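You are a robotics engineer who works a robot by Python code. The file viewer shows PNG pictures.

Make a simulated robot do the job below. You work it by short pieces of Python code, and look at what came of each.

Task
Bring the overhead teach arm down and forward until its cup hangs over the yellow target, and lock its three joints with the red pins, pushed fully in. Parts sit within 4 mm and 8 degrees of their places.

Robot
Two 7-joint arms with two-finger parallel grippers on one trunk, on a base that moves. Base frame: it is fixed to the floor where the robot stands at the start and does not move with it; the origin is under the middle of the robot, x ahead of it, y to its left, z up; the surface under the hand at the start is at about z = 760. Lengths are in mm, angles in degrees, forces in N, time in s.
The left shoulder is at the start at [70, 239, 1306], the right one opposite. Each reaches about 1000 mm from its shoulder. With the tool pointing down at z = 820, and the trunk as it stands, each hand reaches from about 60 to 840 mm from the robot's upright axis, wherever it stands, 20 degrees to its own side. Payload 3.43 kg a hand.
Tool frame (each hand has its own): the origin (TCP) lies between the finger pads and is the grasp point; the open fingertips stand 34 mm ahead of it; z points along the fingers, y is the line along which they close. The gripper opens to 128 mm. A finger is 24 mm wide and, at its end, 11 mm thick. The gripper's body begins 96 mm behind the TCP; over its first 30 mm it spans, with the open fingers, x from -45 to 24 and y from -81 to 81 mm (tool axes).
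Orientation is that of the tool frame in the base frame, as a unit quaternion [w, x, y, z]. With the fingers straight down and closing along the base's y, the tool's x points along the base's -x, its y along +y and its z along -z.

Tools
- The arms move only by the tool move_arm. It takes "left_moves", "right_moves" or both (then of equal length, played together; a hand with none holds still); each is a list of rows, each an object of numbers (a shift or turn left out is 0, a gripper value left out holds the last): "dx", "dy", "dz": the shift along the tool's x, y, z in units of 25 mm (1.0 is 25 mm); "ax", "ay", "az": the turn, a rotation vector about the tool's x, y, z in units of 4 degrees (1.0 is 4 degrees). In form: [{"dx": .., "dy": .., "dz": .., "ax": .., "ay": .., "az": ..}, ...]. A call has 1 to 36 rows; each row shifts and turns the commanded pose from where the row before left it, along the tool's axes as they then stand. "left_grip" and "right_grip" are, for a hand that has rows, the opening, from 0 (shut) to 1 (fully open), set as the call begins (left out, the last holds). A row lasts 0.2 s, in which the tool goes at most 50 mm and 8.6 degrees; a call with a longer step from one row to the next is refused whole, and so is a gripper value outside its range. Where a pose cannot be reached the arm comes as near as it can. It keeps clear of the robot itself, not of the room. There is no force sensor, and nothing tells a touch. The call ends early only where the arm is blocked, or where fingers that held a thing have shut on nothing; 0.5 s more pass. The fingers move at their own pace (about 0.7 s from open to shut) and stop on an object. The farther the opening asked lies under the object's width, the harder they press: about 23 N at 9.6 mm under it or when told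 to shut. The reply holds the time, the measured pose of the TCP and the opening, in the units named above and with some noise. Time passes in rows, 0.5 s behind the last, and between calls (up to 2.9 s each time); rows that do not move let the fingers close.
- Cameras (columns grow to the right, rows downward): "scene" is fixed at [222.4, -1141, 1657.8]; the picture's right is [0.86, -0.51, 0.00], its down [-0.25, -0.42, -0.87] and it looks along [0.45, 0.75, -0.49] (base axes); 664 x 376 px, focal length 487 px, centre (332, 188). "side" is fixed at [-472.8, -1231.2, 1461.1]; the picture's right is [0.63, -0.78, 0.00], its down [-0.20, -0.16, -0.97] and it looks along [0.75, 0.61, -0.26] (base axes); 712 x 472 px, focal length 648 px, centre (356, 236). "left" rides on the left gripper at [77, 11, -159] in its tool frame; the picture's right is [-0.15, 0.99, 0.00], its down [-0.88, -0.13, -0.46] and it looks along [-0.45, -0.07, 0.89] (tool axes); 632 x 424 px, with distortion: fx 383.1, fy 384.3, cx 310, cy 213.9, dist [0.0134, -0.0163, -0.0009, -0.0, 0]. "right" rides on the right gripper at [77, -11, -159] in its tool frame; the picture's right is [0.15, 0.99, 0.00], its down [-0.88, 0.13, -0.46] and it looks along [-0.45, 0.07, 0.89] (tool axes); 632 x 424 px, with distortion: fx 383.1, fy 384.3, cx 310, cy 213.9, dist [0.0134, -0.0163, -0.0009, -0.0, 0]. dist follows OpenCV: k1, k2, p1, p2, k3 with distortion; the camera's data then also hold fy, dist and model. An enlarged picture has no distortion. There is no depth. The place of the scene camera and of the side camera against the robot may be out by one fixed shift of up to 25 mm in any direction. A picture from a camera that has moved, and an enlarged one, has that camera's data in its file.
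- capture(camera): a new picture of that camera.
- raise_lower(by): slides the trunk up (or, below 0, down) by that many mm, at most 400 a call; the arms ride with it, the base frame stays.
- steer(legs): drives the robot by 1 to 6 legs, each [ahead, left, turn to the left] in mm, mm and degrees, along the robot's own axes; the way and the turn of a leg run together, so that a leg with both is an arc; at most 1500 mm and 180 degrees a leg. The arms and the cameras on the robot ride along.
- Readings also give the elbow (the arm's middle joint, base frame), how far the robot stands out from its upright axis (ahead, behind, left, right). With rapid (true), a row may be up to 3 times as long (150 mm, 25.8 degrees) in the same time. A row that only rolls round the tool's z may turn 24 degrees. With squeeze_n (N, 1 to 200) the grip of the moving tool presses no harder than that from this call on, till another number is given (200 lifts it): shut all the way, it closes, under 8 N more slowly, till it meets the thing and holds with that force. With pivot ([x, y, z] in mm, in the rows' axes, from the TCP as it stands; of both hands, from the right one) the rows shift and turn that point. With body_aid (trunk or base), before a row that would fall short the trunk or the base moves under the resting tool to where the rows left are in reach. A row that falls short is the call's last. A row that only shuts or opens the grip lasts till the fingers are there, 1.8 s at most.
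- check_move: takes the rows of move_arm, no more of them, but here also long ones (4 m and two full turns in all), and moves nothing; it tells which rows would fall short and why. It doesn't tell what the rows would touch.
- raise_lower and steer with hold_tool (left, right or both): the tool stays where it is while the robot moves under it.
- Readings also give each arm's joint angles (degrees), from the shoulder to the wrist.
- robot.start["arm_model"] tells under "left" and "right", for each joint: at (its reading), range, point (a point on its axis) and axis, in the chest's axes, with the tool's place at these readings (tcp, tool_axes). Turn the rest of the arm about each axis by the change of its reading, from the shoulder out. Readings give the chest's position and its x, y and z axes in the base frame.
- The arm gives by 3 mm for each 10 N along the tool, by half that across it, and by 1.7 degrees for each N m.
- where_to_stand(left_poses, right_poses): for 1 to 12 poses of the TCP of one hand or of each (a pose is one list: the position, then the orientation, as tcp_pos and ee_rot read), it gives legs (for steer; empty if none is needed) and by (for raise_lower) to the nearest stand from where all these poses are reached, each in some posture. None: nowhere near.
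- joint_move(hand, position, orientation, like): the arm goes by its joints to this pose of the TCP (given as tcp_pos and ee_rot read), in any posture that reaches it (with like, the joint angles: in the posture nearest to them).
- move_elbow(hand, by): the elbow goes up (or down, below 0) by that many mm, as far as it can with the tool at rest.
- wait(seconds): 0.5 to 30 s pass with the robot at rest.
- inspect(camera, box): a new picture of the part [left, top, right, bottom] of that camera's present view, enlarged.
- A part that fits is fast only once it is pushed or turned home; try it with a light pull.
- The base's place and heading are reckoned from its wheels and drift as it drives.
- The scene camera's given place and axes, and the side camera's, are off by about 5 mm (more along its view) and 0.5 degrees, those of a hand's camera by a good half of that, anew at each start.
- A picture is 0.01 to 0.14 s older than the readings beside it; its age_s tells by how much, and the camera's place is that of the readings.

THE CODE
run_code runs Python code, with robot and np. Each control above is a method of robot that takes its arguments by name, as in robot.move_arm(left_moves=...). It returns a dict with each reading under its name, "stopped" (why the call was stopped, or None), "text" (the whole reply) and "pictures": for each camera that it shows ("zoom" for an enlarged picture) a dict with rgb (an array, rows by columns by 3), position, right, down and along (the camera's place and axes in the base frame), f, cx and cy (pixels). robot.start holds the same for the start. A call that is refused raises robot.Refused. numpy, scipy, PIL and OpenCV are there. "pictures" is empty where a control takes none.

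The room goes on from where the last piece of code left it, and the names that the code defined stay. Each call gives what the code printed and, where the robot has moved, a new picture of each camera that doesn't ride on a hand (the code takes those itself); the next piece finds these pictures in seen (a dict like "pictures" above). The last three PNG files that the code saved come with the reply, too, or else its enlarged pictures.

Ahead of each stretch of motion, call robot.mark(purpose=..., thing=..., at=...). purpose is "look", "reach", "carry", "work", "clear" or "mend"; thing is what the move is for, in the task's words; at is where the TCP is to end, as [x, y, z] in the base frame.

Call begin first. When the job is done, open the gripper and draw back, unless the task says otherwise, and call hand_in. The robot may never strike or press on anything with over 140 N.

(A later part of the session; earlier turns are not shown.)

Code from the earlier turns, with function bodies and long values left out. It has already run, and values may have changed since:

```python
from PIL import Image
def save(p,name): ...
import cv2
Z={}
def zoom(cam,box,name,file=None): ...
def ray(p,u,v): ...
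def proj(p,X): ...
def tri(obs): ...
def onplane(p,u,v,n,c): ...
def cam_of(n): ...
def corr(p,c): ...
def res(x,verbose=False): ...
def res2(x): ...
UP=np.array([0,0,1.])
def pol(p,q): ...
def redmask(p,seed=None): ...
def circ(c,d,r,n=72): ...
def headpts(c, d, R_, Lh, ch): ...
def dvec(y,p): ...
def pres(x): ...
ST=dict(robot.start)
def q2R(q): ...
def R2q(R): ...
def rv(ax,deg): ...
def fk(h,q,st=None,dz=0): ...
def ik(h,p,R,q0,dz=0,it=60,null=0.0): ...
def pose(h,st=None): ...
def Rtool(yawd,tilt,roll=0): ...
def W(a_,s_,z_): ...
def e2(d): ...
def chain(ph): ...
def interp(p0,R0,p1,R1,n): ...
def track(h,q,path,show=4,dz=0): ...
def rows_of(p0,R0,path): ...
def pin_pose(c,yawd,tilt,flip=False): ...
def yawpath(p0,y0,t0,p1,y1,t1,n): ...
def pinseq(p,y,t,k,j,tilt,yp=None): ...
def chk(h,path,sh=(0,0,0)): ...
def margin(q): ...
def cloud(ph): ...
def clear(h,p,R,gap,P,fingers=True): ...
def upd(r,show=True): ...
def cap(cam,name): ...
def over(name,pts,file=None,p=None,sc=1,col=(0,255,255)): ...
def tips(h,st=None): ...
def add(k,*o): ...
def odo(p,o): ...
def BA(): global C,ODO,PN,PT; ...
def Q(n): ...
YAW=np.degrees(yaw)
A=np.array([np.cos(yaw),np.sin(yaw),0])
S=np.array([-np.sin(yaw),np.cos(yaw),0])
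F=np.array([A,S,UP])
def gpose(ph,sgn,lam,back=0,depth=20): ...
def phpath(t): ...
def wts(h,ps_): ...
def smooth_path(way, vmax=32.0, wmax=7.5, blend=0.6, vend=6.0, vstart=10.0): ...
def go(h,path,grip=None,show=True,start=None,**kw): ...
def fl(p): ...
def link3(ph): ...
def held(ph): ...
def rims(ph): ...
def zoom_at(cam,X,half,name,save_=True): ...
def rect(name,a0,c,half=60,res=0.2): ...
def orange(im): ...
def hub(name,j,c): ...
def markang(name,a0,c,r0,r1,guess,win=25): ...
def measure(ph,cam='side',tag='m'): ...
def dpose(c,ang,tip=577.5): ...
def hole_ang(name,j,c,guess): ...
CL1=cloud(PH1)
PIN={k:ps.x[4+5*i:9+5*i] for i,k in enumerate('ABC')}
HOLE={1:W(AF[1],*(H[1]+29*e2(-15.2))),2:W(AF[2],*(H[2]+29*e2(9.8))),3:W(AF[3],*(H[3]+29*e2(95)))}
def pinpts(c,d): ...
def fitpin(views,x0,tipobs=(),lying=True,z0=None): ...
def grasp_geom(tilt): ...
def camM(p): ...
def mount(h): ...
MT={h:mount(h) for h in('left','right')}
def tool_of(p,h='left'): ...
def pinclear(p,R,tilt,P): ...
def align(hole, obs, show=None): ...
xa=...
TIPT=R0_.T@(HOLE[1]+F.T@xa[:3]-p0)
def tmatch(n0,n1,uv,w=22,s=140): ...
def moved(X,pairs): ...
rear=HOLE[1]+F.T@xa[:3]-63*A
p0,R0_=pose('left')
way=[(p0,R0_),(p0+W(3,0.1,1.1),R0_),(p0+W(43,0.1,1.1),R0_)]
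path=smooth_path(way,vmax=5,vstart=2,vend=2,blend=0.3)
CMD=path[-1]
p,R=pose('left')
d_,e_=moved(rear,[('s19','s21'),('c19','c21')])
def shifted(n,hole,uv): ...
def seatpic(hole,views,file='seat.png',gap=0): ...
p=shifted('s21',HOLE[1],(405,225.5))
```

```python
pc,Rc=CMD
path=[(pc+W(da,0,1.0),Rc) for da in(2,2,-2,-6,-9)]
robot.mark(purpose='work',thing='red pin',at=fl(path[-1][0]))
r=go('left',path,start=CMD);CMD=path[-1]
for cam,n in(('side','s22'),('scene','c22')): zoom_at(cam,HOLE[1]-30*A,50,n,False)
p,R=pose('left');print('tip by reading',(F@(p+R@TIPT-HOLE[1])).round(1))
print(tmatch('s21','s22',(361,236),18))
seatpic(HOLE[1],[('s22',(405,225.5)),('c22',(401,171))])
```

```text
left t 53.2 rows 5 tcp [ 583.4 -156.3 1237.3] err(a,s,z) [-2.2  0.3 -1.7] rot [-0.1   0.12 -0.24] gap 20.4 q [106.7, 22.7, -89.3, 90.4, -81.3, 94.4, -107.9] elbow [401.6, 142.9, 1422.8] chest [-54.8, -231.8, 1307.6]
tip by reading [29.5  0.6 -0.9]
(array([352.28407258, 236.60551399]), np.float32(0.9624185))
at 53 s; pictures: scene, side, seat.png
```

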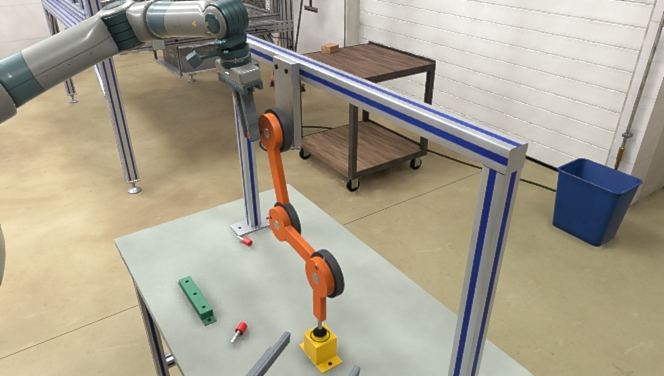

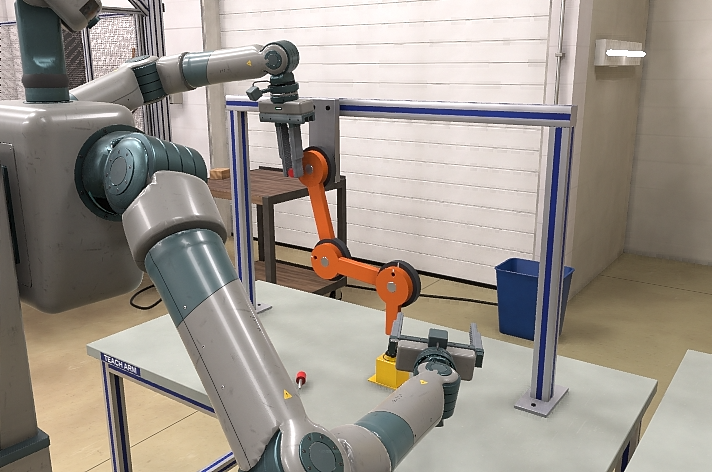

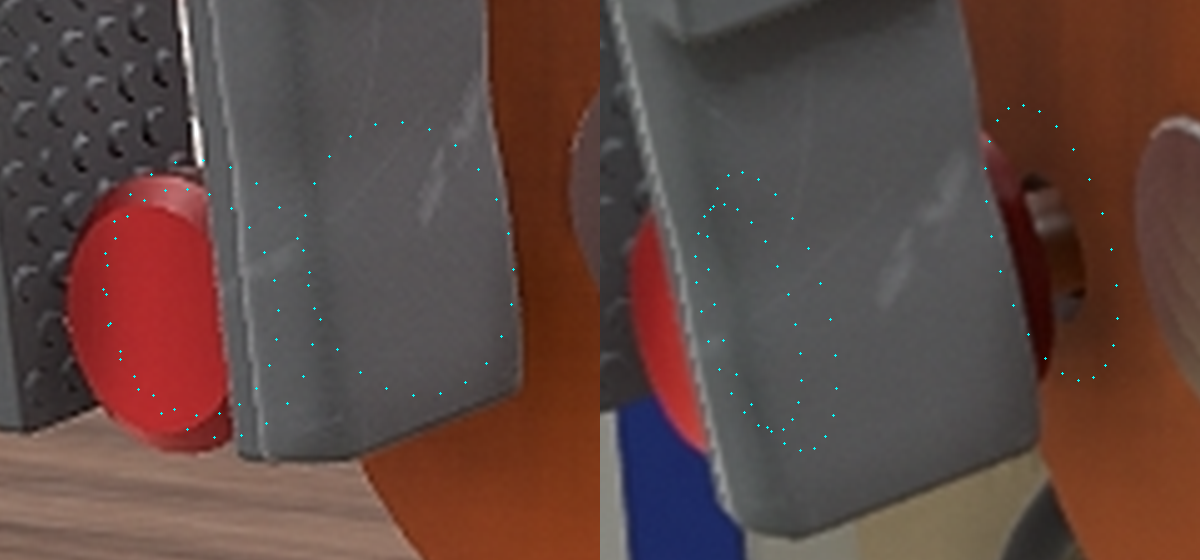

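```python
pc,Rc=CMD
path=[(pc+W(da,0,0.6),Rc) for da in(4,8,11,13.5,15.5)]
robot.mark(purpose='work',thing='red pin',at=fl(pose('left')[0]+6*A))
r=go('left',path,start=CMD);CMD=path[-1]
for cam,n in(('side','s23'),('scene','c23'),('left','l23')): zoom_at(cam,HOLE[1]-30*A,50,n,cam=='left')
p,R=pose('left');print('tip by reading',(F@(p+R@TIPT-HOLE[1])).round(1))
print(tmatch('s21','s23',(361,236),18))
def leftedge(n,box):
    im=np.asarray(Z[n]['rgb']).astype(float)[box[1]:box[3],box[0]:box[2]];rr=(im[...,0]-im[...,1]);rr=np.clip(rr/np.percentile(rr,92),0,1)
    e=[]
    for row in rr:
        i=np.argmax(row>.5)
        if i>0:e.append(i-(row[i]-.5)/(row[i]-row[i-1]))
    return round(box[0]+np.sort(e)[:6].mean()+.5,2)
for n in('s21','s22','s23'): print(n,leftedge(n,(325,215,365,255)))
for n in('c21','c22','c23'): print(n,leftedge(n,(305,165,345,205)))
seatpic(HOLE[1],[('s23',(405,225.5)),('c23',(401,171))])
```

```text
left t 54.6 rows 5 tcp [ 589.7 -155.4 1237.9] err(a,s,z) [-11.3   0.7  -1.7] rot [ 0.18  1.15 -0.34] gap 20.4 q [106.2, 21.7, -89.4, 86.9, -80.8, 95.1, -110.6] elbow [401.7, 138.3, 1424.3] chest [-61.0, -231.6, 1306.7]
tip by reading [35.4  1.  -1.3]
(array([360.95951484, 234.04561947]), np.float32(0.9804786))
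s21 345.92
s22 337.19
s23 345.8
c21 329.19
c22 316.93
c23 328.99
at 55 s; pictures: scene, side, l23.png, seat.png
```

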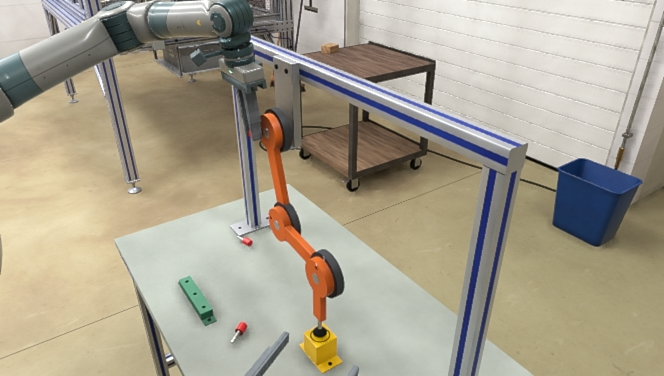

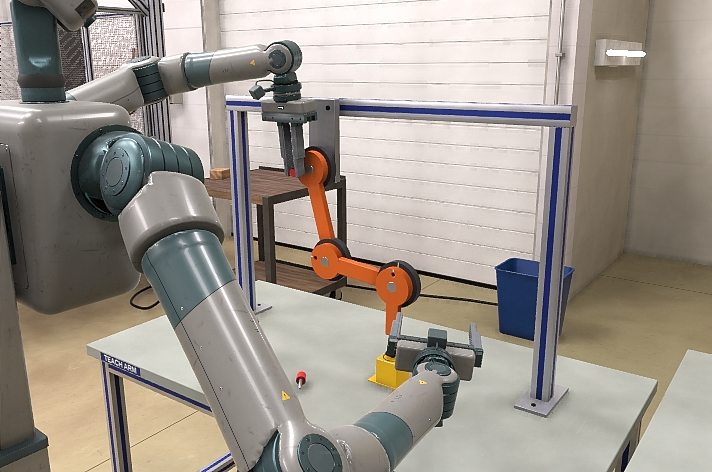

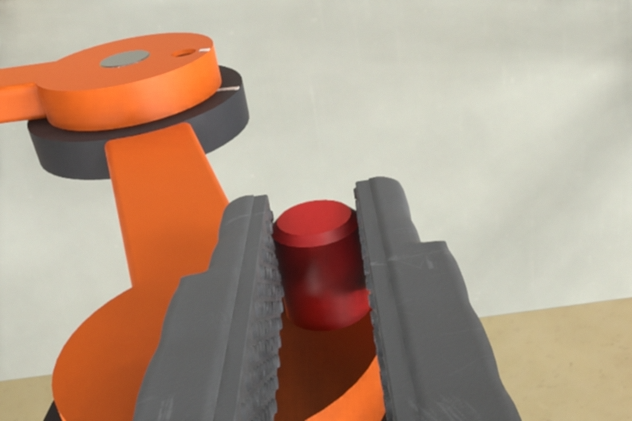

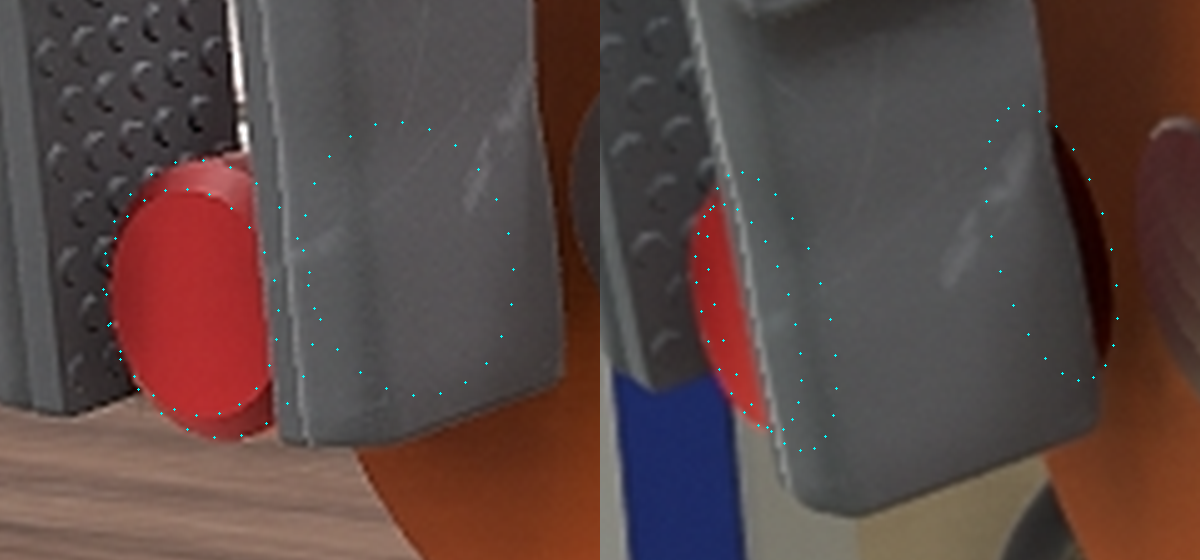

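```python
zoom_at('scene',PIN['C'][:3],45,'c24',False)
xC=fitpin([('c24',proj(Q('c24'),PIN['C'][:3]))],PIN['C'],z0=771.2);assert np.linalg.norm(xC[:2]-PIN['C'][:2])<3
PIN['C']=np.array([616.8,60.2,771.2,110.4,0]);TC=20
g,Rg=pin_pose(PIN['C'][:3],PIN['C'][3],TC)
p0,R0_=pose('left')
def mk(p0,R0_): return smooth_path([(p0,R0_),(p0-45*A,R0_),(np.array([540,-50,1130.]),Rtool(42,11)),(np.array([590,20,930.]),Rtool(95,17)),(g+[0,0,34],Rg)],vmax=44,blend=0.8,vend=10)
path=mk(p0,R0_)
def pincloud(j): return np.vstack([circ(HOLE[j]-t*A,A,11,16) for t in(0,8,16,26)])
CL=np.vstack([CL1,pincloud(1)])
cs=[round(clear('left',*x,46,CL)) for x in path];print(cs)
c_=chk('left',path+[(g,Rg)]);print(c_);assert c_.startswith('every') and min(cs[3:])>20
robot.mark(purpose='clear',thing='red pin',at=fl(p0-45*A))
pc,Rc=CMD
r=go('left',[(pc-4*A,Rc),(pc-7*A,Rc)],start=CMD)
p0,R0_=pose('left');path=[(p0,R0_)]*2+mk(p0,R0_)
robot.mark(purpose='reach',thing='red pin',at=fl(g))
r=go('left',path,grip=46/128)
for cam,n in(('side','s25'),('scene','c25')): zoom_at(cam,HOLE[1]-30*A,50,n,False)
print(leftedge('s25',(325,215,365,255)),leftedge('c25',(305,165,345,205)))
seatpic(HOLE[1],[('s25',(405,225.5)),('c25',(401,171))])
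zoom_at('left',PIN['C'][:3],50,'l26');over('l26',pinpts(PIN['C'][:3],dvec(PIN['C'][3],0)))
zoom_at('scene',PIN['C'][:3]+[0,0,25],60,'c26');over('c26',np.vstack([tips('left'),pinpts(PIN['C'][:3],dvec(PIN['C'][3],0))]))
```

```text
[617.0, 60.4, 771.2, 109.7, 0.3] rms mm 0.25
[10, 22, 21, 19, 21, 24, 19, 18, 26, 32, 29, 31, 41, 61, 56, 49, 53, 50]
every row is in reach
Traceback (most recent call last):
  File "code53", line 12, in <module>
    c_=chk('left',path+[(g,Rg)]);print(c_);assert c_.startswith('every') and min(cs[3:])>20
                                                  ^^^^^^^^^^^^^^^^^^^^^^^^^^^^^^^^^^^^^^^^^
AssertionError
at 55 s; pictures: scene, side, 280_zoom.png
```

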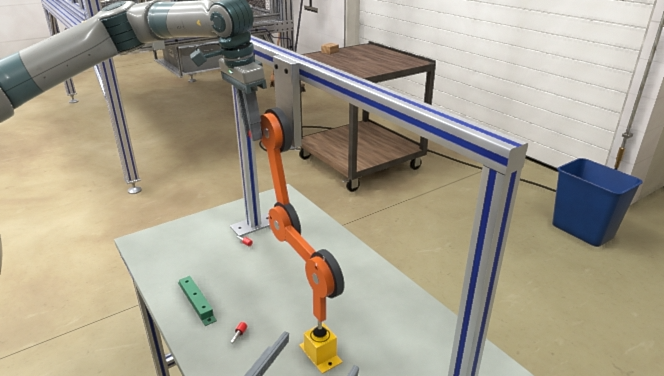

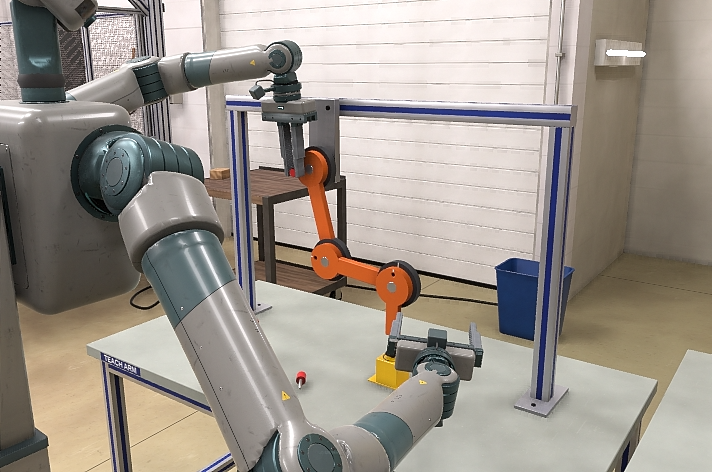

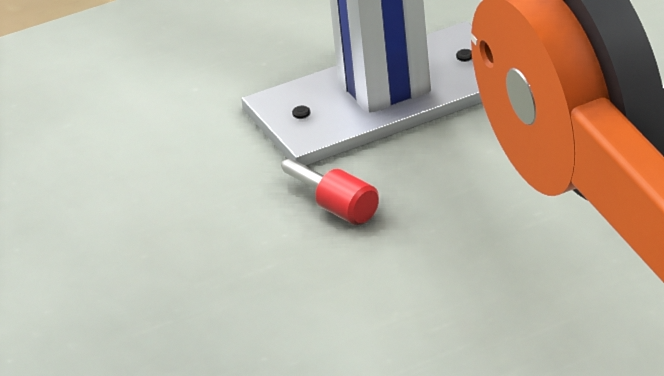

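```python
def mk(p0,R0_): return smooth_path([(p0,R0_),(p0-60*A,R0_),(np.array([530,-35,1150.]),Rtool(35,11)),(np.array([588,22,930.]),Rtool(95,17)),(g+[0,0,34],Rg)],vmax=44,blend=0.8,vend=10)
p0,R0_=pose('left');path=mk(p0,R0_)
cs=[round(clear('left',*x,46,CL)) for x in path];print(cs)
c_=chk('left',path+[(g,Rg)]);print(c_);assert c_.startswith('every') and min(cs[3:])>20
robot.mark(purpose='clear',thing='red pin',at=fl(p0-60*A))
pc,Rc=CMD
r=go('left',[(pc-4*A,Rc),(pc-7*A,Rc)],start=CMD)
p0,R0_=pose('left');path=[(p0,R0_)]*2+mk(p0,R0_)
robot.mark(purpose='reach',thing='red pin',at=fl(g))
r=go('left',path,grip=46/128)
for cam,n in(('side','s25'),('scene','c25')): zoom_at(cam,HOLE[1]-30*A,50,n,False)
print(leftedge('s25',(325,215,365,255)),leftedge('c25',(305,165,345,205)))
seatpic(HOLE[1],[('s25',(405,225.5)),('c25',(401,171))])
zoom_at('left',PIN['C'][:3],50,'l26');over('l26',pinpts(PIN['C'][:3],dvec(PIN['C'][3],0)))
zoom_at('scene',PIN['C'][:3]+[0,0,25],60,'c26');over('c26',np.vstack([tips('left'),pinpts(PIN['C'][:3],dvec(PIN['C'][3],0))]))
```

```text
[10, 25, 36, 33, 40, 48, 42, 36, 35, 45, 41, 37, 37, 49, 65, 56, 50, 53, 50]
every row is in reach
left t 55.3 rows 2 tcp [ 589.7 -155.4 1237.8] err(a,s,z) [-4.3  0.7 -1.8] rot [ 0.05  0.92 -0.23] gap 20.4 q [106.3, 22.1, -89.3, 87.9, -80.9, 95.0, -109.8] elbow [402.1, 140.3, 1422.4] chest [-57.7, -232.3, 1306.7]
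left t 61.1 rows 21 tcp [634.1  35.5 832.9] err(a,s,z) [ 8.2 -0.8 -0.1] rot [-0.21 -0.85  0.22] gap 46.8 q [76.1, 22.1, -105.8, 61.4, -101.5, 82.6, -24.9] elbow [405.9, 142.6, 1197.5] chest [-54.5, -231.6, 1305.3]
344.59 327.71
at 61 s; pictures: scene, side, seat.png, l26.png, c26.png
```

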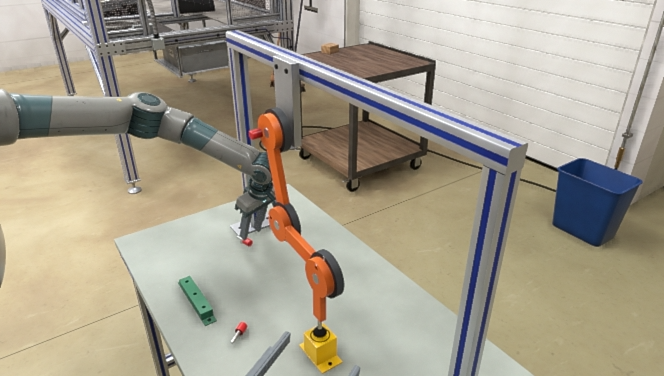

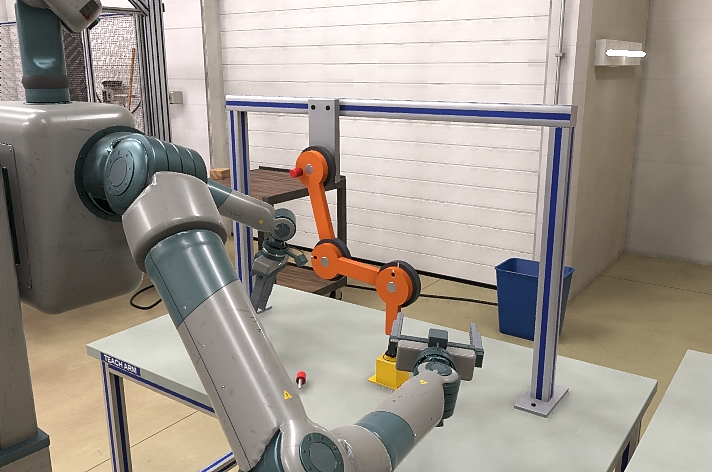

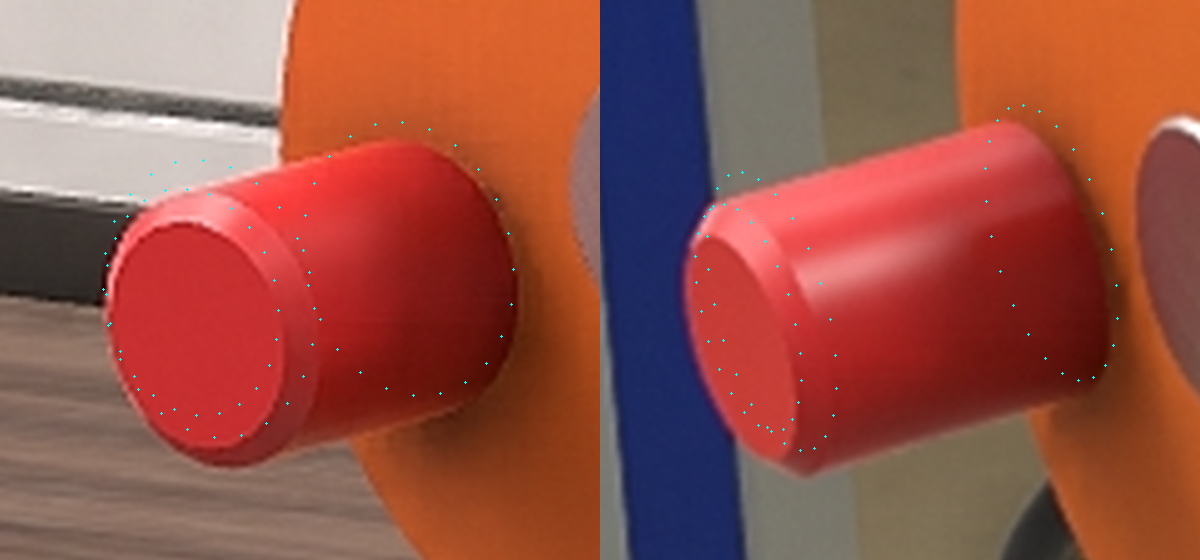

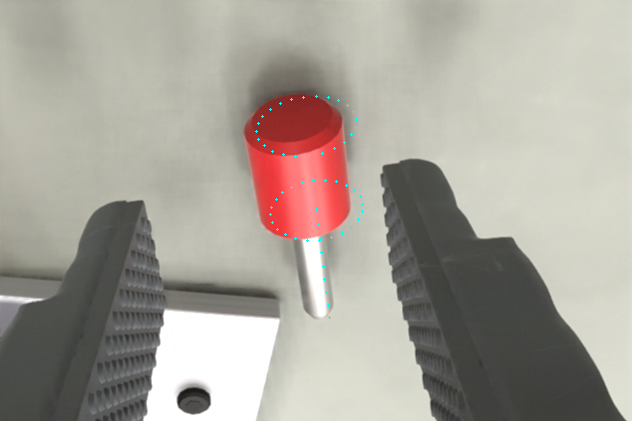

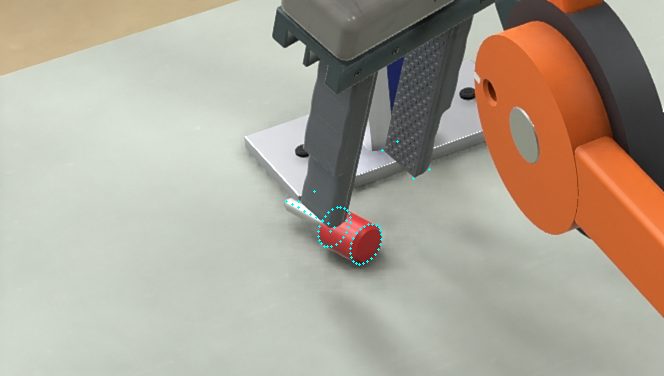

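```python
MT['left']=(np.array([77,11,-159.]),MT['left'][1])
def pin_in_tool(n,x0,tip=None):
    x=fitpin([(n,proj(Q(n),x0[:3]-13*dvec(x0[3],0)))],x0,[(n,*tip)] if tip else (),z0=771.2);p,R=tool_of(Z[n])
    print(n,'front face in tool',(R.T@(x[:3]-p)).round(1),'head mid',(R.T@(x[:3]-13*dvec(*x[3:])-p)).round(1),'dir',(R.T@dvec(*x[3:])).round(3));return x
pin_in_tool('l17',PIN['B'],(337,331));pin_in_tool('l18',PIN['B']);xC=pin_in_tool('l26',PIN['C'],(319,314))
print(tool_of(Z['l26'])[0],ST['left_tcp_pos'])
over('l26',tips('left'))
```

```text
[568.6, -27.4, 771.1, 97.7, 0.3] rms mm 0.55
l17 front face in tool [-16.3  -3.   27.2] head mid [-3.4 -3.2 25.7] dir [-0.993  0.016  0.117]
[567.8, -24.6, 771.2, 97.0, 0.3] rms mm 0.34
l18 front face in tool [-16.6  -1.9  28.4] head mid [-3.7 -1.9 26.9] dir [-0.993  0.004  0.118]
[619.6, 60.6, 771.1, 110.5, 0.2] rms mm 0.44
l26 front face in tool [-5.9  5.4 68.5] head mid [ 6.4  5.5 64.2] dir [-0.944 -0.002  0.331]
[634.03062174  35.61797087 833.77487425] [634.1, 35.5, 832.9]
at 61 s; pictures: l26.png
```

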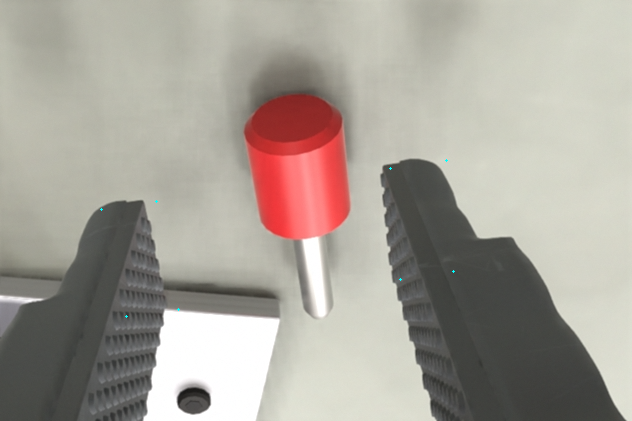

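```python
p0,R0_=pose('left');gg=g+[1.2,0,0.8]
robot.mark(purpose='reach',thing='red pin',at=fl(gg))
r=go('left',smooth_path([(p0,R0_),(gg+[0,0,18],Rg),(gg,Rg)],vmax=16,vstart=8,vend=3))
zoom_at('left',PIN['C'][:3],45,'l27');x_=pin_in_tool('l27',PIN['C']);print('lowest tip',tips('left')[:,2].min())
p,R=tool_of(Z['l27']);t_=R.T@(x_[:3]-p)
print('planned',Rg.T@(PIN['C'][:3]-g))
```

```text
left t 62.5 rows 5 tcp [627.9  35.7 801.6] err(a,s,z) [ 0.8 -0.1  1.8] rot [ 0.23 -0.3   0.22] gap 46.8 q [73.3, 20.6, -106.4, 58.1, -102.3, 80.6, -25.7] elbow [402.8, 130.3, 1178.3] chest [-54.5, -231.7, 1305.3]
[621.2, 60.8, 771.1, 110.5, 0.3] rms mm 0.36
l27 front face in tool [-13.6  -0.7  36.5] head mid [-1.4 -0.7 32.1] dir [-0.941 -0.     0.34 ]
lowest tip 765.3345911295773
planned [-1.50350819e+01 -8.33645164e-15  3.50072896e+01]
at 63 s; pictures: scene, side, l27.png
```

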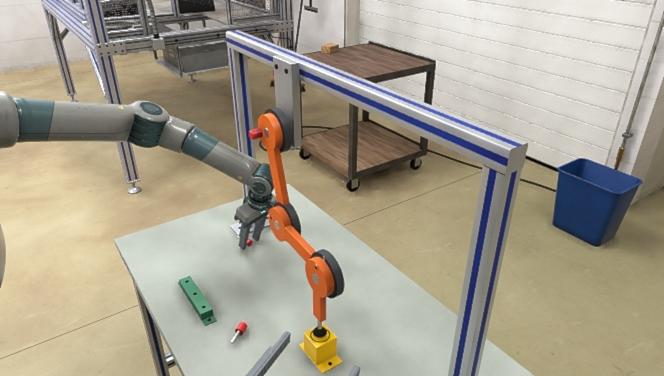

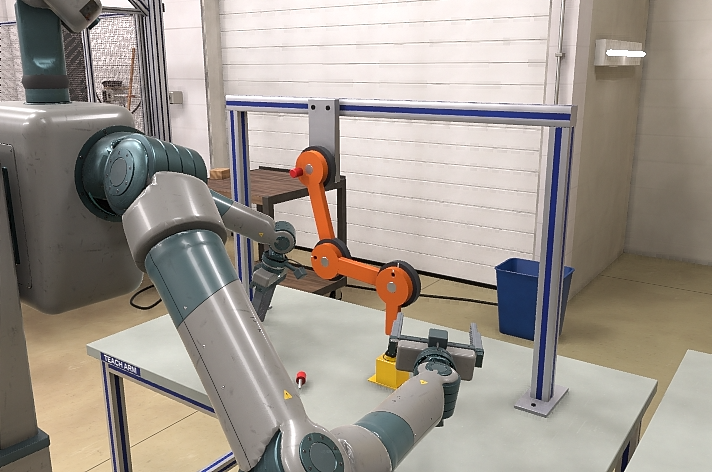

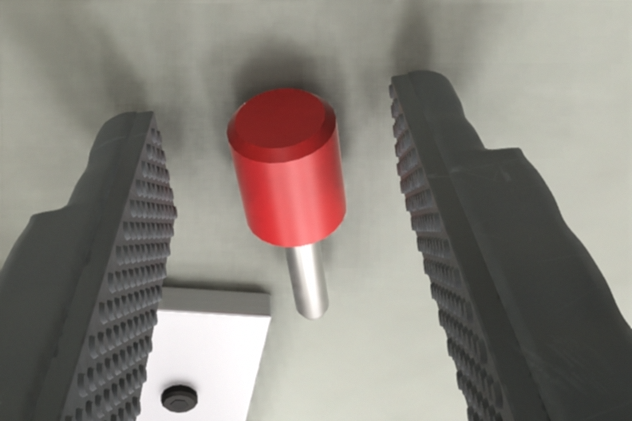

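```python
h,Rh=pin_pose(HOLE[2],YAW,TC);pre=h-(37+10)*A-[0,0,2.5]
def mk(p0,R0_): return smooth_path([(p0,R0_),(p0+[-15,-3,45],R0_),(np.array([530,-60,960.]),Rtool(50,TC)),(pre-25*A,Rh),(pre,Rh)],vmax=42,blend=0.8,vend=5)
p0,R0_=pose('left');path=mk(p0,R0_)
cs=[round(clear('left',*x,22,CL)) for x in path];print(cs,[round(pinclear(*x,TC,CL)) for x in path],clear('left',h,Rh,22,CL,False))
c_=chk('left',path+[(h+8*A,Rh)]);print(c_);assert c_.startswith('every') and min(cs)>20
r=go('left',[(p0+[-0.8,-0.4,-3.0],R0_)]*3,grip=0.0)
assert 18<ST['left_finger_gap']<24
robot.mark(purpose='carry',thing='red pin',at=fl(h))
r=go('left',mk(*pose('left')))
for cam,n in(('left','l28'),('side','s28'),('scene','c28')): zoom_at(cam,HOLE[2]-30*A,50,n)
```

```text
[51, 48, 37, 31, 36, 50, 58, 58, 53, 52, 55, 50, 51, 64, 61, 67, 66, 58, 49] [65, 74, 82, 88, 96, 106, 116, 129, 142, 158, 153, 127, 100, 71, 45, 32, 27, 18, 9] 27.75531208219718
every row is in reach
left t 63.4 rows 3 tcp [626.9  36.  799.6] err(a,s,z) [-0.2  0.7  1. ] rot [0.07 0.09 0.01] gap 20.3 q [73.2, 20.4, -106.4, 58.1, -102.4, 80.6, -25.5] elbow [400.0, 128.8, 1179.7] chest [-54.8, -231.8, 1305.4]
left t 67.7 rows 19 tcp [ 523.8 -219.8 1037.1] err(a,s,z) [-0.3 -0.2 -0.8] rot [-0.21  0.31 -0.1 ] gap 20.3 q [97.1, 17.0, -106.4, 111.4, -109.0, 77.4, -77.6] elbow [428.2, 106.0, 1352.1] chest [-55.8, -230.7, 1308.7]
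at 68 s; pictures: scene, side, l28.png, s28.png, c28.png
```

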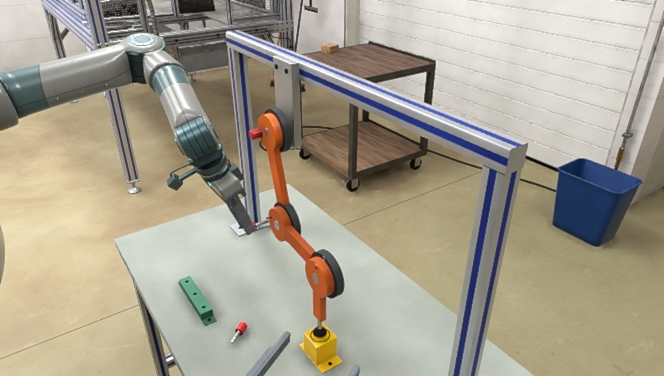

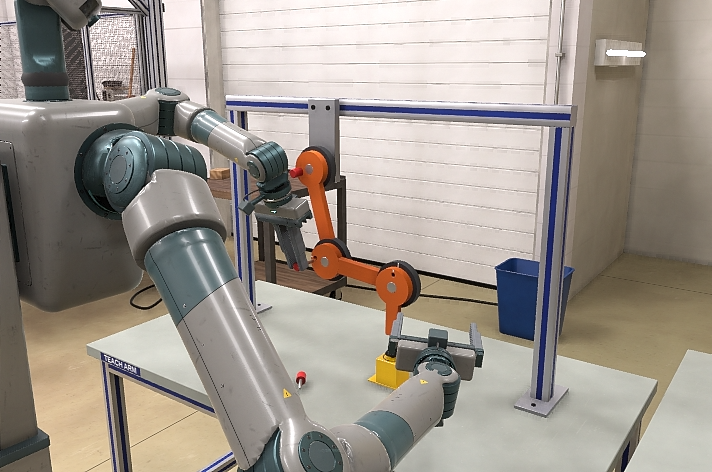

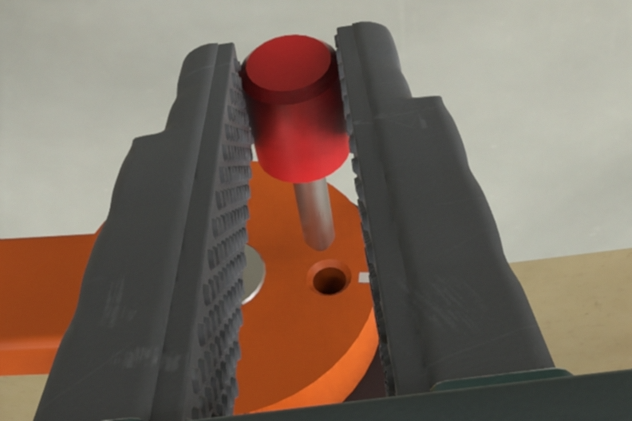

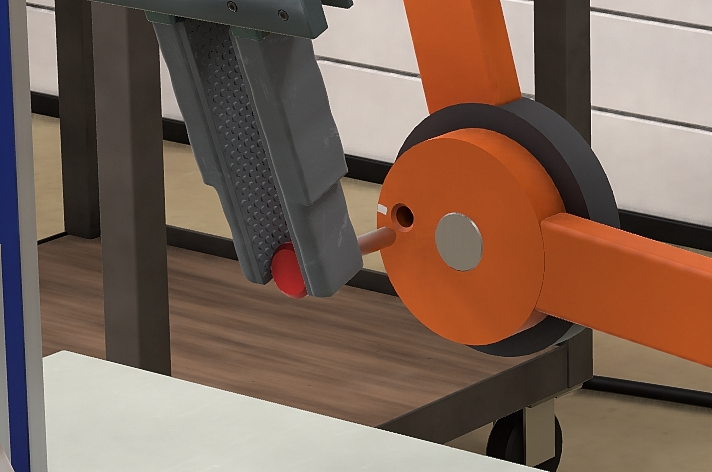

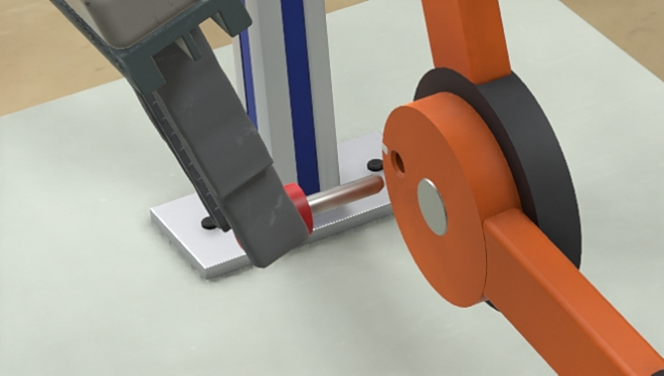

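```python
xa=align(HOLE[2],{'l28':dict(hole=(328.5,277),tip=(321,244),rear=(288,62.5)),'s28':dict(hole=(401,217.5),tip=(391,235.5),rear=(286.5,271)),'c28':dict(hole=(397,163),tip=(381.5,181))})
```

```text
l28 hole off mm [-0.3 -2.3] mm/px 0.26
s28 hole off mm [-1.1  0.1] mm/px 0.4
c28 hole off mm [-0.8 -0.3] mm/px 0.4
tip - hole (a,s,z) [-7.3 -0.7 -5.4] yaw,pitch [ 0.  -1.6] res px [ 0.2 -0.4 -0.1 -0.9  0.  -0.3  0.4 -1.2  1.1 -0.2]
at 68 s; pictures: align.png
```

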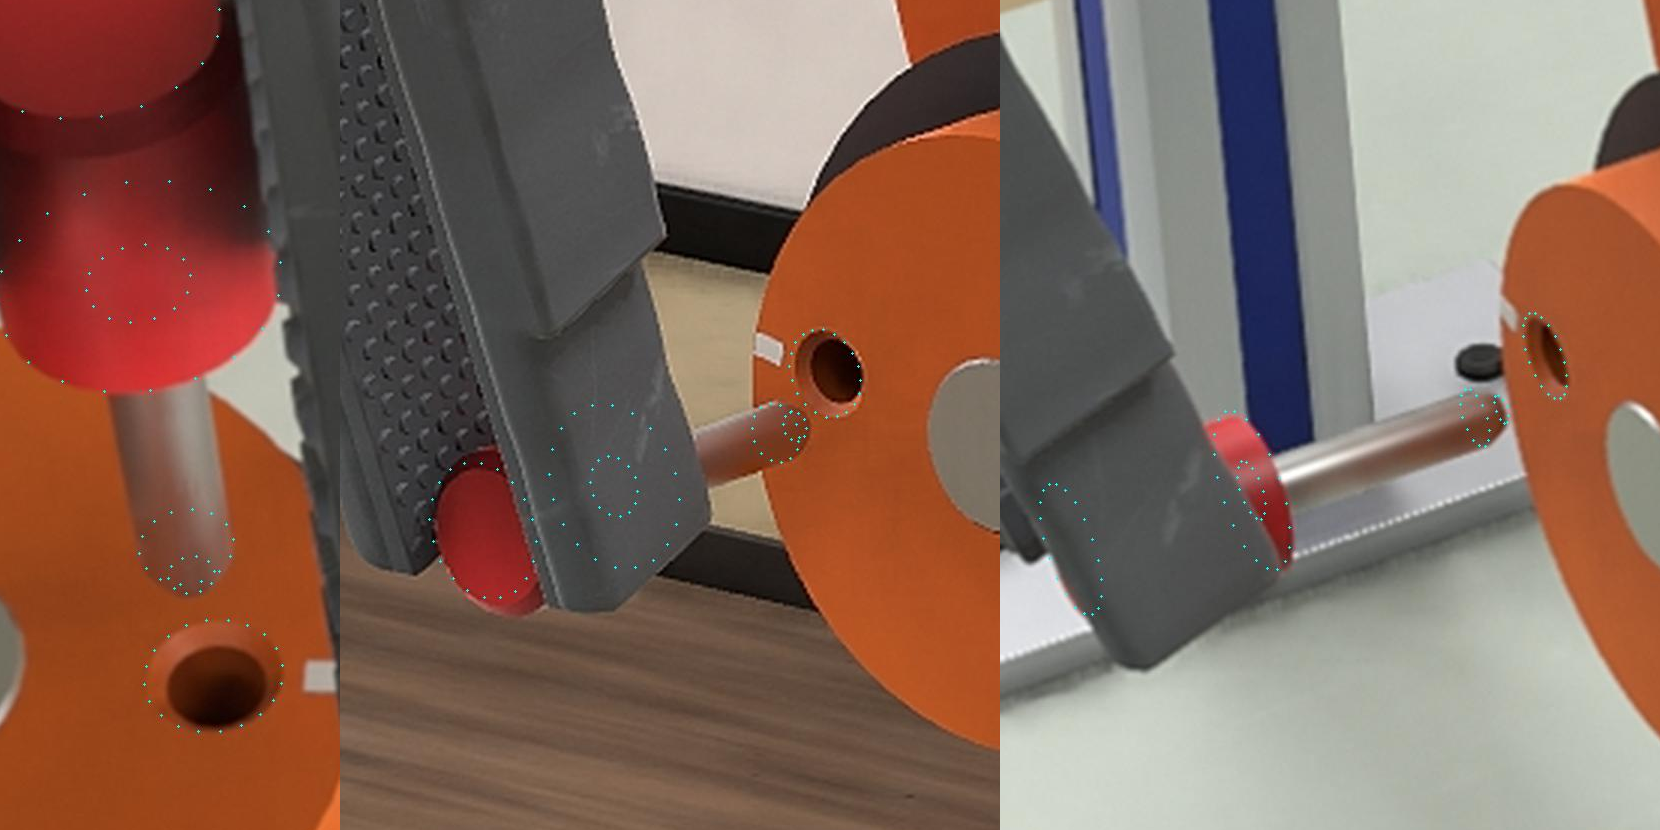

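```python
p0,R0_=pose('left');hole=HOLE[2]
TIPT=R0_.T@(hole+F.T@xa[:3]-p0);DT=R0_.T@dvec(YAW+xa[3],xa[4]);print(TIPT,DT,'finger corner behind head face',((TIPT-37*DT)-np.array([-12,0,34]))@DT)
R1=rv(S,xa[4]+0.3)@R0_;print(F@R1@DT)
p1=hole+W(-2,-0.3,0)-R1@TIPT
robot.mark(purpose='carry',thing='red pin',at=fl(p1+39*A))
r=go('left',smooth_path([(p0,R0_),(p1,R1)],vmax=5,vstart=3,vend=2))
p,R=pose('left');print('tip by reading',(F@(p+R@TIPT-hole)).round(1))
for cam,n in(('left','l29'),('side','s29'),('scene','c29')): zoom_at(cam,hole-30*A,50,n)
```

```text
[-52.1733822   -0.29447169  50.39476824] [-0.93165285  0.00220153  0.36334297] finger corner behind head face 6.383921657549167
[ 9.99986227e-01  3.60042094e-04 -5.23596532e-03]
left t 68.9 rows 3 tcp [ 528.1 -218.8 1040.8] err(a,s,z) [-0.3  0.3 -0.2] rot [-0.05 -0.08  0.  ] gap 20.3 q [97.5, 16.9, -106.5, 111.6, -110.1, 77.6, -77.2] elbow [428.9, 103.9, 1356.7] chest [-55.9, -230.7, 1308.7]
tip by reading [-2.2 -0.  -0.1]
at 69 s; pictures: scene, side, l29.png, s29.png, c29.png
```

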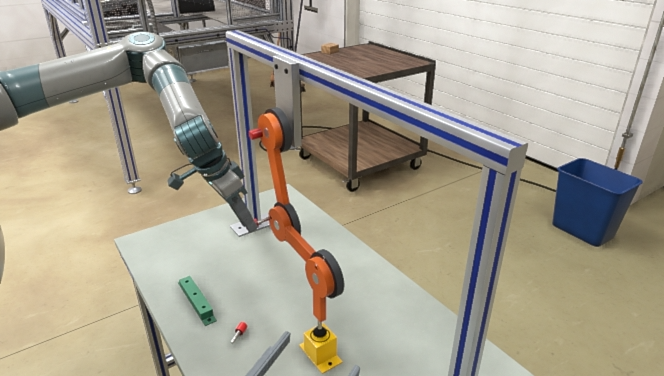

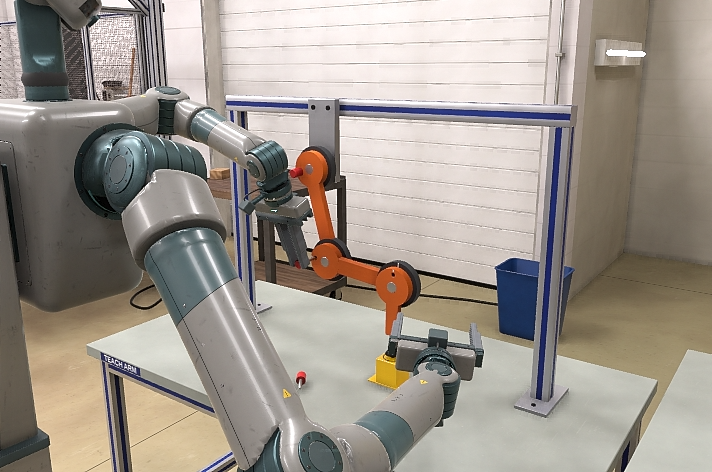

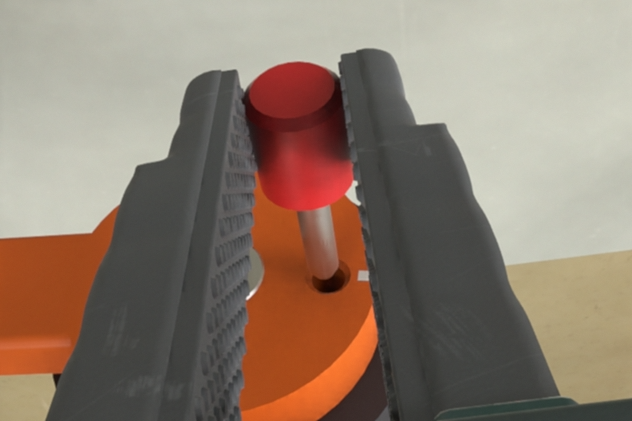

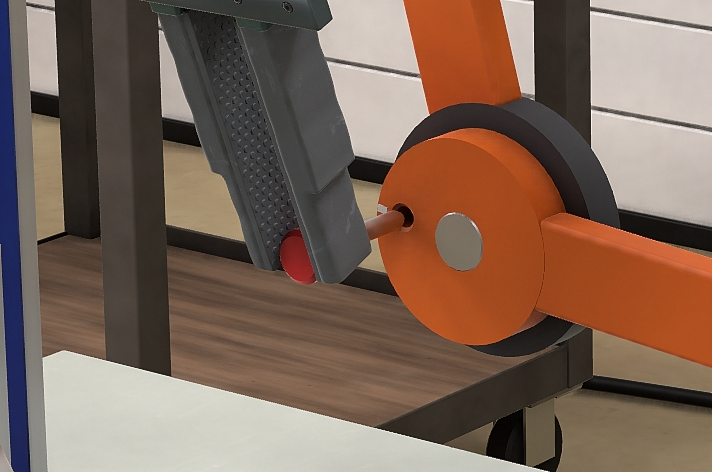

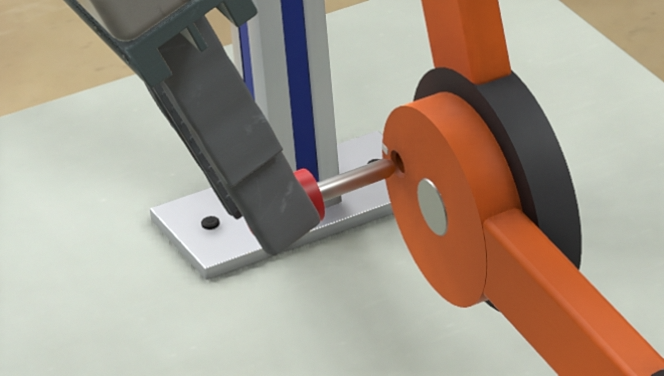

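```python
p0,R0_=pose('left')
way=[(p0,R0_),(p0+W(44,0,0.5),R0_)]
robot.mark(purpose='work',thing='red pin',at=fl(p0+38*A))
path=smooth_path(way,vmax=5.5,vstart=2,vend=2)
r=go('left',path);CMD=path[-1]
for cam,n in(('left','l30'),('side','s30'),('scene','c30')): zoom_at(cam,hole-30*A,50,n,cam=='left')
p,R=pose('left');print('tip by reading',(F@(p+R@TIPT-hole)).round(1))
seatpic(hole,[('s30',(401,217.5)),('c30',(397,163))])
for cam,n in(('side','s25b'),('scene','c25b')): zoom_at(cam,HOLE[1]-30*A,50,n,False)
print('pin 1',leftedge('s25b',(325,215,365,255)),leftedge('c25b',(305,165,345,205)))
```

```text
left t 71.2 rows 10 tcp [ 567.8 -216.2 1041.6] err(a,s,z) [-4.2 -0.2  0.3] rot [0.14 0.69 0.02] gap 20.3 q [96.9, 16.9, -106.1, 103.9, -107.9, 75.5, -84.9] elbow [425.9, 104.8, 1349.3] chest [-58.1, -231.4, 1309.7]
tip by reading [37.2 -0.1 -0.1]
code52:15: RuntimeWarning: Mean of empty slice.
  return round(box[0]+np.sort(e)[:6].mean()+.5,2)
numpy/_core/_methods.py:144: RuntimeWarning: invalid value encountered in scalar divide
  ret = ret.dtype.type(ret / rcount)
pin 1 nan 327.97
at 71 s; pictures: scene, side, l30.png, seat.png
```

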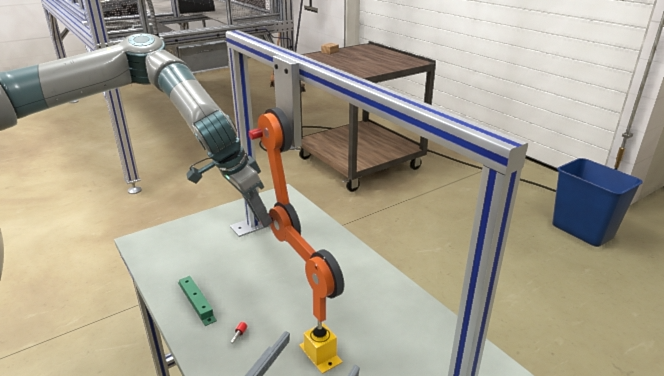

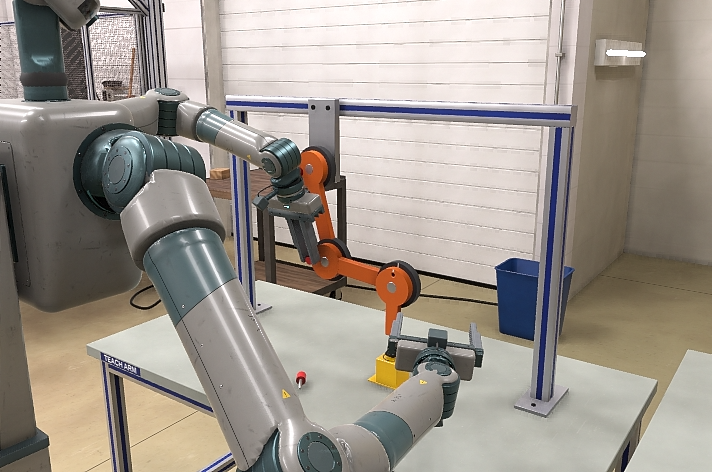

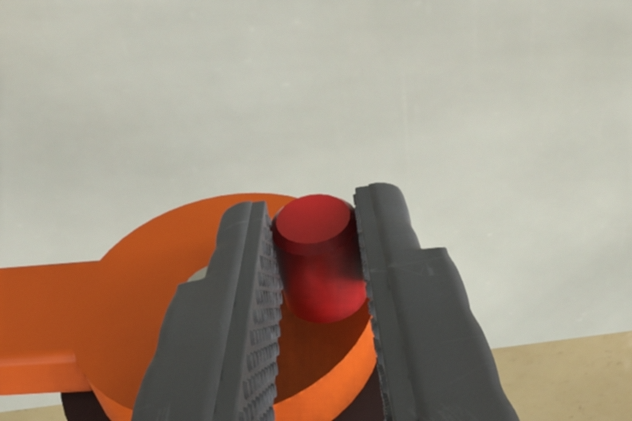

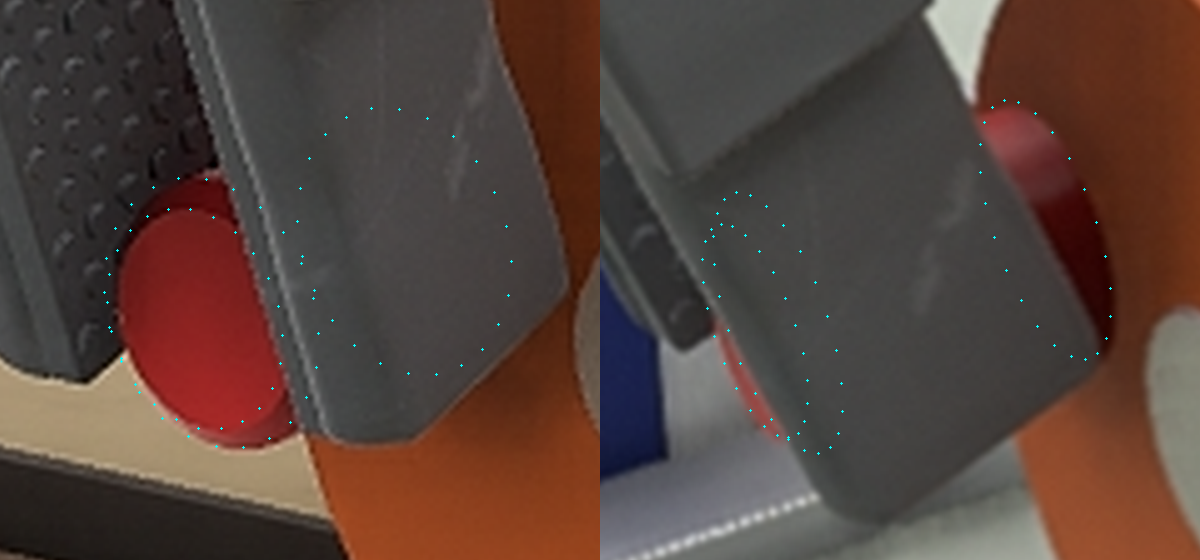

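```python
def refit(k,camsl=('scene','side')):
    v=[]
    for cam in camsl:
        n=cam[0]+'x'+cam;zoom_at(cam,PIN[k][:3],45,n,False);v.append((n,proj(Q(n),PIN[k][:3])))
    return fitpin(v,PIN[k],z0=771.0)
xA=refit('A');print(PIN['A'])
CL=np.vstack([CL1,pincloud(1),pincloud(2)])
pr,Rr=pose('right')
RH=np.array([pr+Rr@[x,y,z] for x in(-12,12) for y in(-80,-64,64,80) for z in np.arange(-96,35,13)]+[pr+Rr@[x,y,z] for x in(-45,24) for y in np.arange(-81,82,18) for z in(-96,-140)])
CLR=np.vstack([CL,RH])
YA=PIN['A'][3]-180
g,Rg=pin_pose(np.r_[PIN['A'][:2],771.0],PIN['A'][3],0,True)
p0,R0_=pose('left')
def mk(p0,R0_): return smooth_path([(p0,R0_),(p0-60*A,R0_),(np.array([470,-270,930.]),Rtool(32,5)),(g+[0,0,34],Rg)],vmax=44,blend=0.8,vend=10)
path=mk(p0,R0_);print([round(clear('left',*x,46,CLR)) for x in path+[(g,Rg)]])
for roll in (0,10):
    h,Rh=pin_pose(HOLE[3],YAW,0,True);Rr_=rv(A,-roll);h=HOLE[3]+Rr_@(h-HOLE[3]);Rh=Rr_@Rh;pre=h-47*A
    p2=smooth_path([(g,Rg),(g+[0,-3,45],Rg),(np.array([485,-370,990.]),Rtool(115,0)),(pre-22*A,Rh),(pre,Rh)],vmax=42,wmax=8,blend=0.8,vend=5)
    print(roll,Rh[:,2].round(2),[round(clear('left',*x,22,CLR)) for x in p2+[(h,Rh)]],[round(pinclear(p,R@rv(UP,180),0,CLR)) for p,R in p2])
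    print(chk('left',path[1::2]+[(g,Rg)]+p2+[(h+10*A,Rh)]))
```

```text
[461.5, -290.1, 771.0, 221.4, 0.3] rms mm 0.29
[ 4.61878104e+02 -2.89267750e+02  7.70551432e+02  2.20378341e+02
 -5.69167198e-02]
[12, 24, 52, 69, 83, 72, 58, 52, 48, 45, 44, 53]
0 [ 0.  0. -1.] [51, 41, 37, 34, 33, 33, 35, 41, 49, 60, 73, 78, 75, 72, 71, 70, 70, 70, 71, 71, 67, 58, 50, 3] [101, 109, 126, 143, 136, 130, 128, 118, 108, 97, 87, 79, 71, 63, 56, 50, 44, 39, 36, 33, 27, 17, 9]
every row is in reach
10 [ 0.01 -0.17 -0.98] [51, 41, 37, 34, 33, 33, 35, 41, 49, 60, 73, 78, 75, 73, 71, 70, 70, 70, 71, 71, 67, 58, 50, 3] [101, 109, 127, 143, 135, 130, 128, 118, 108, 96, 87, 79, 71, 63, 56, 50, 44, 39, 36, 33, 27, 17, 9]
every row is in reach
at 71 s; pictures: scene, side, 318_zoom.png, 319_zoom.png
```

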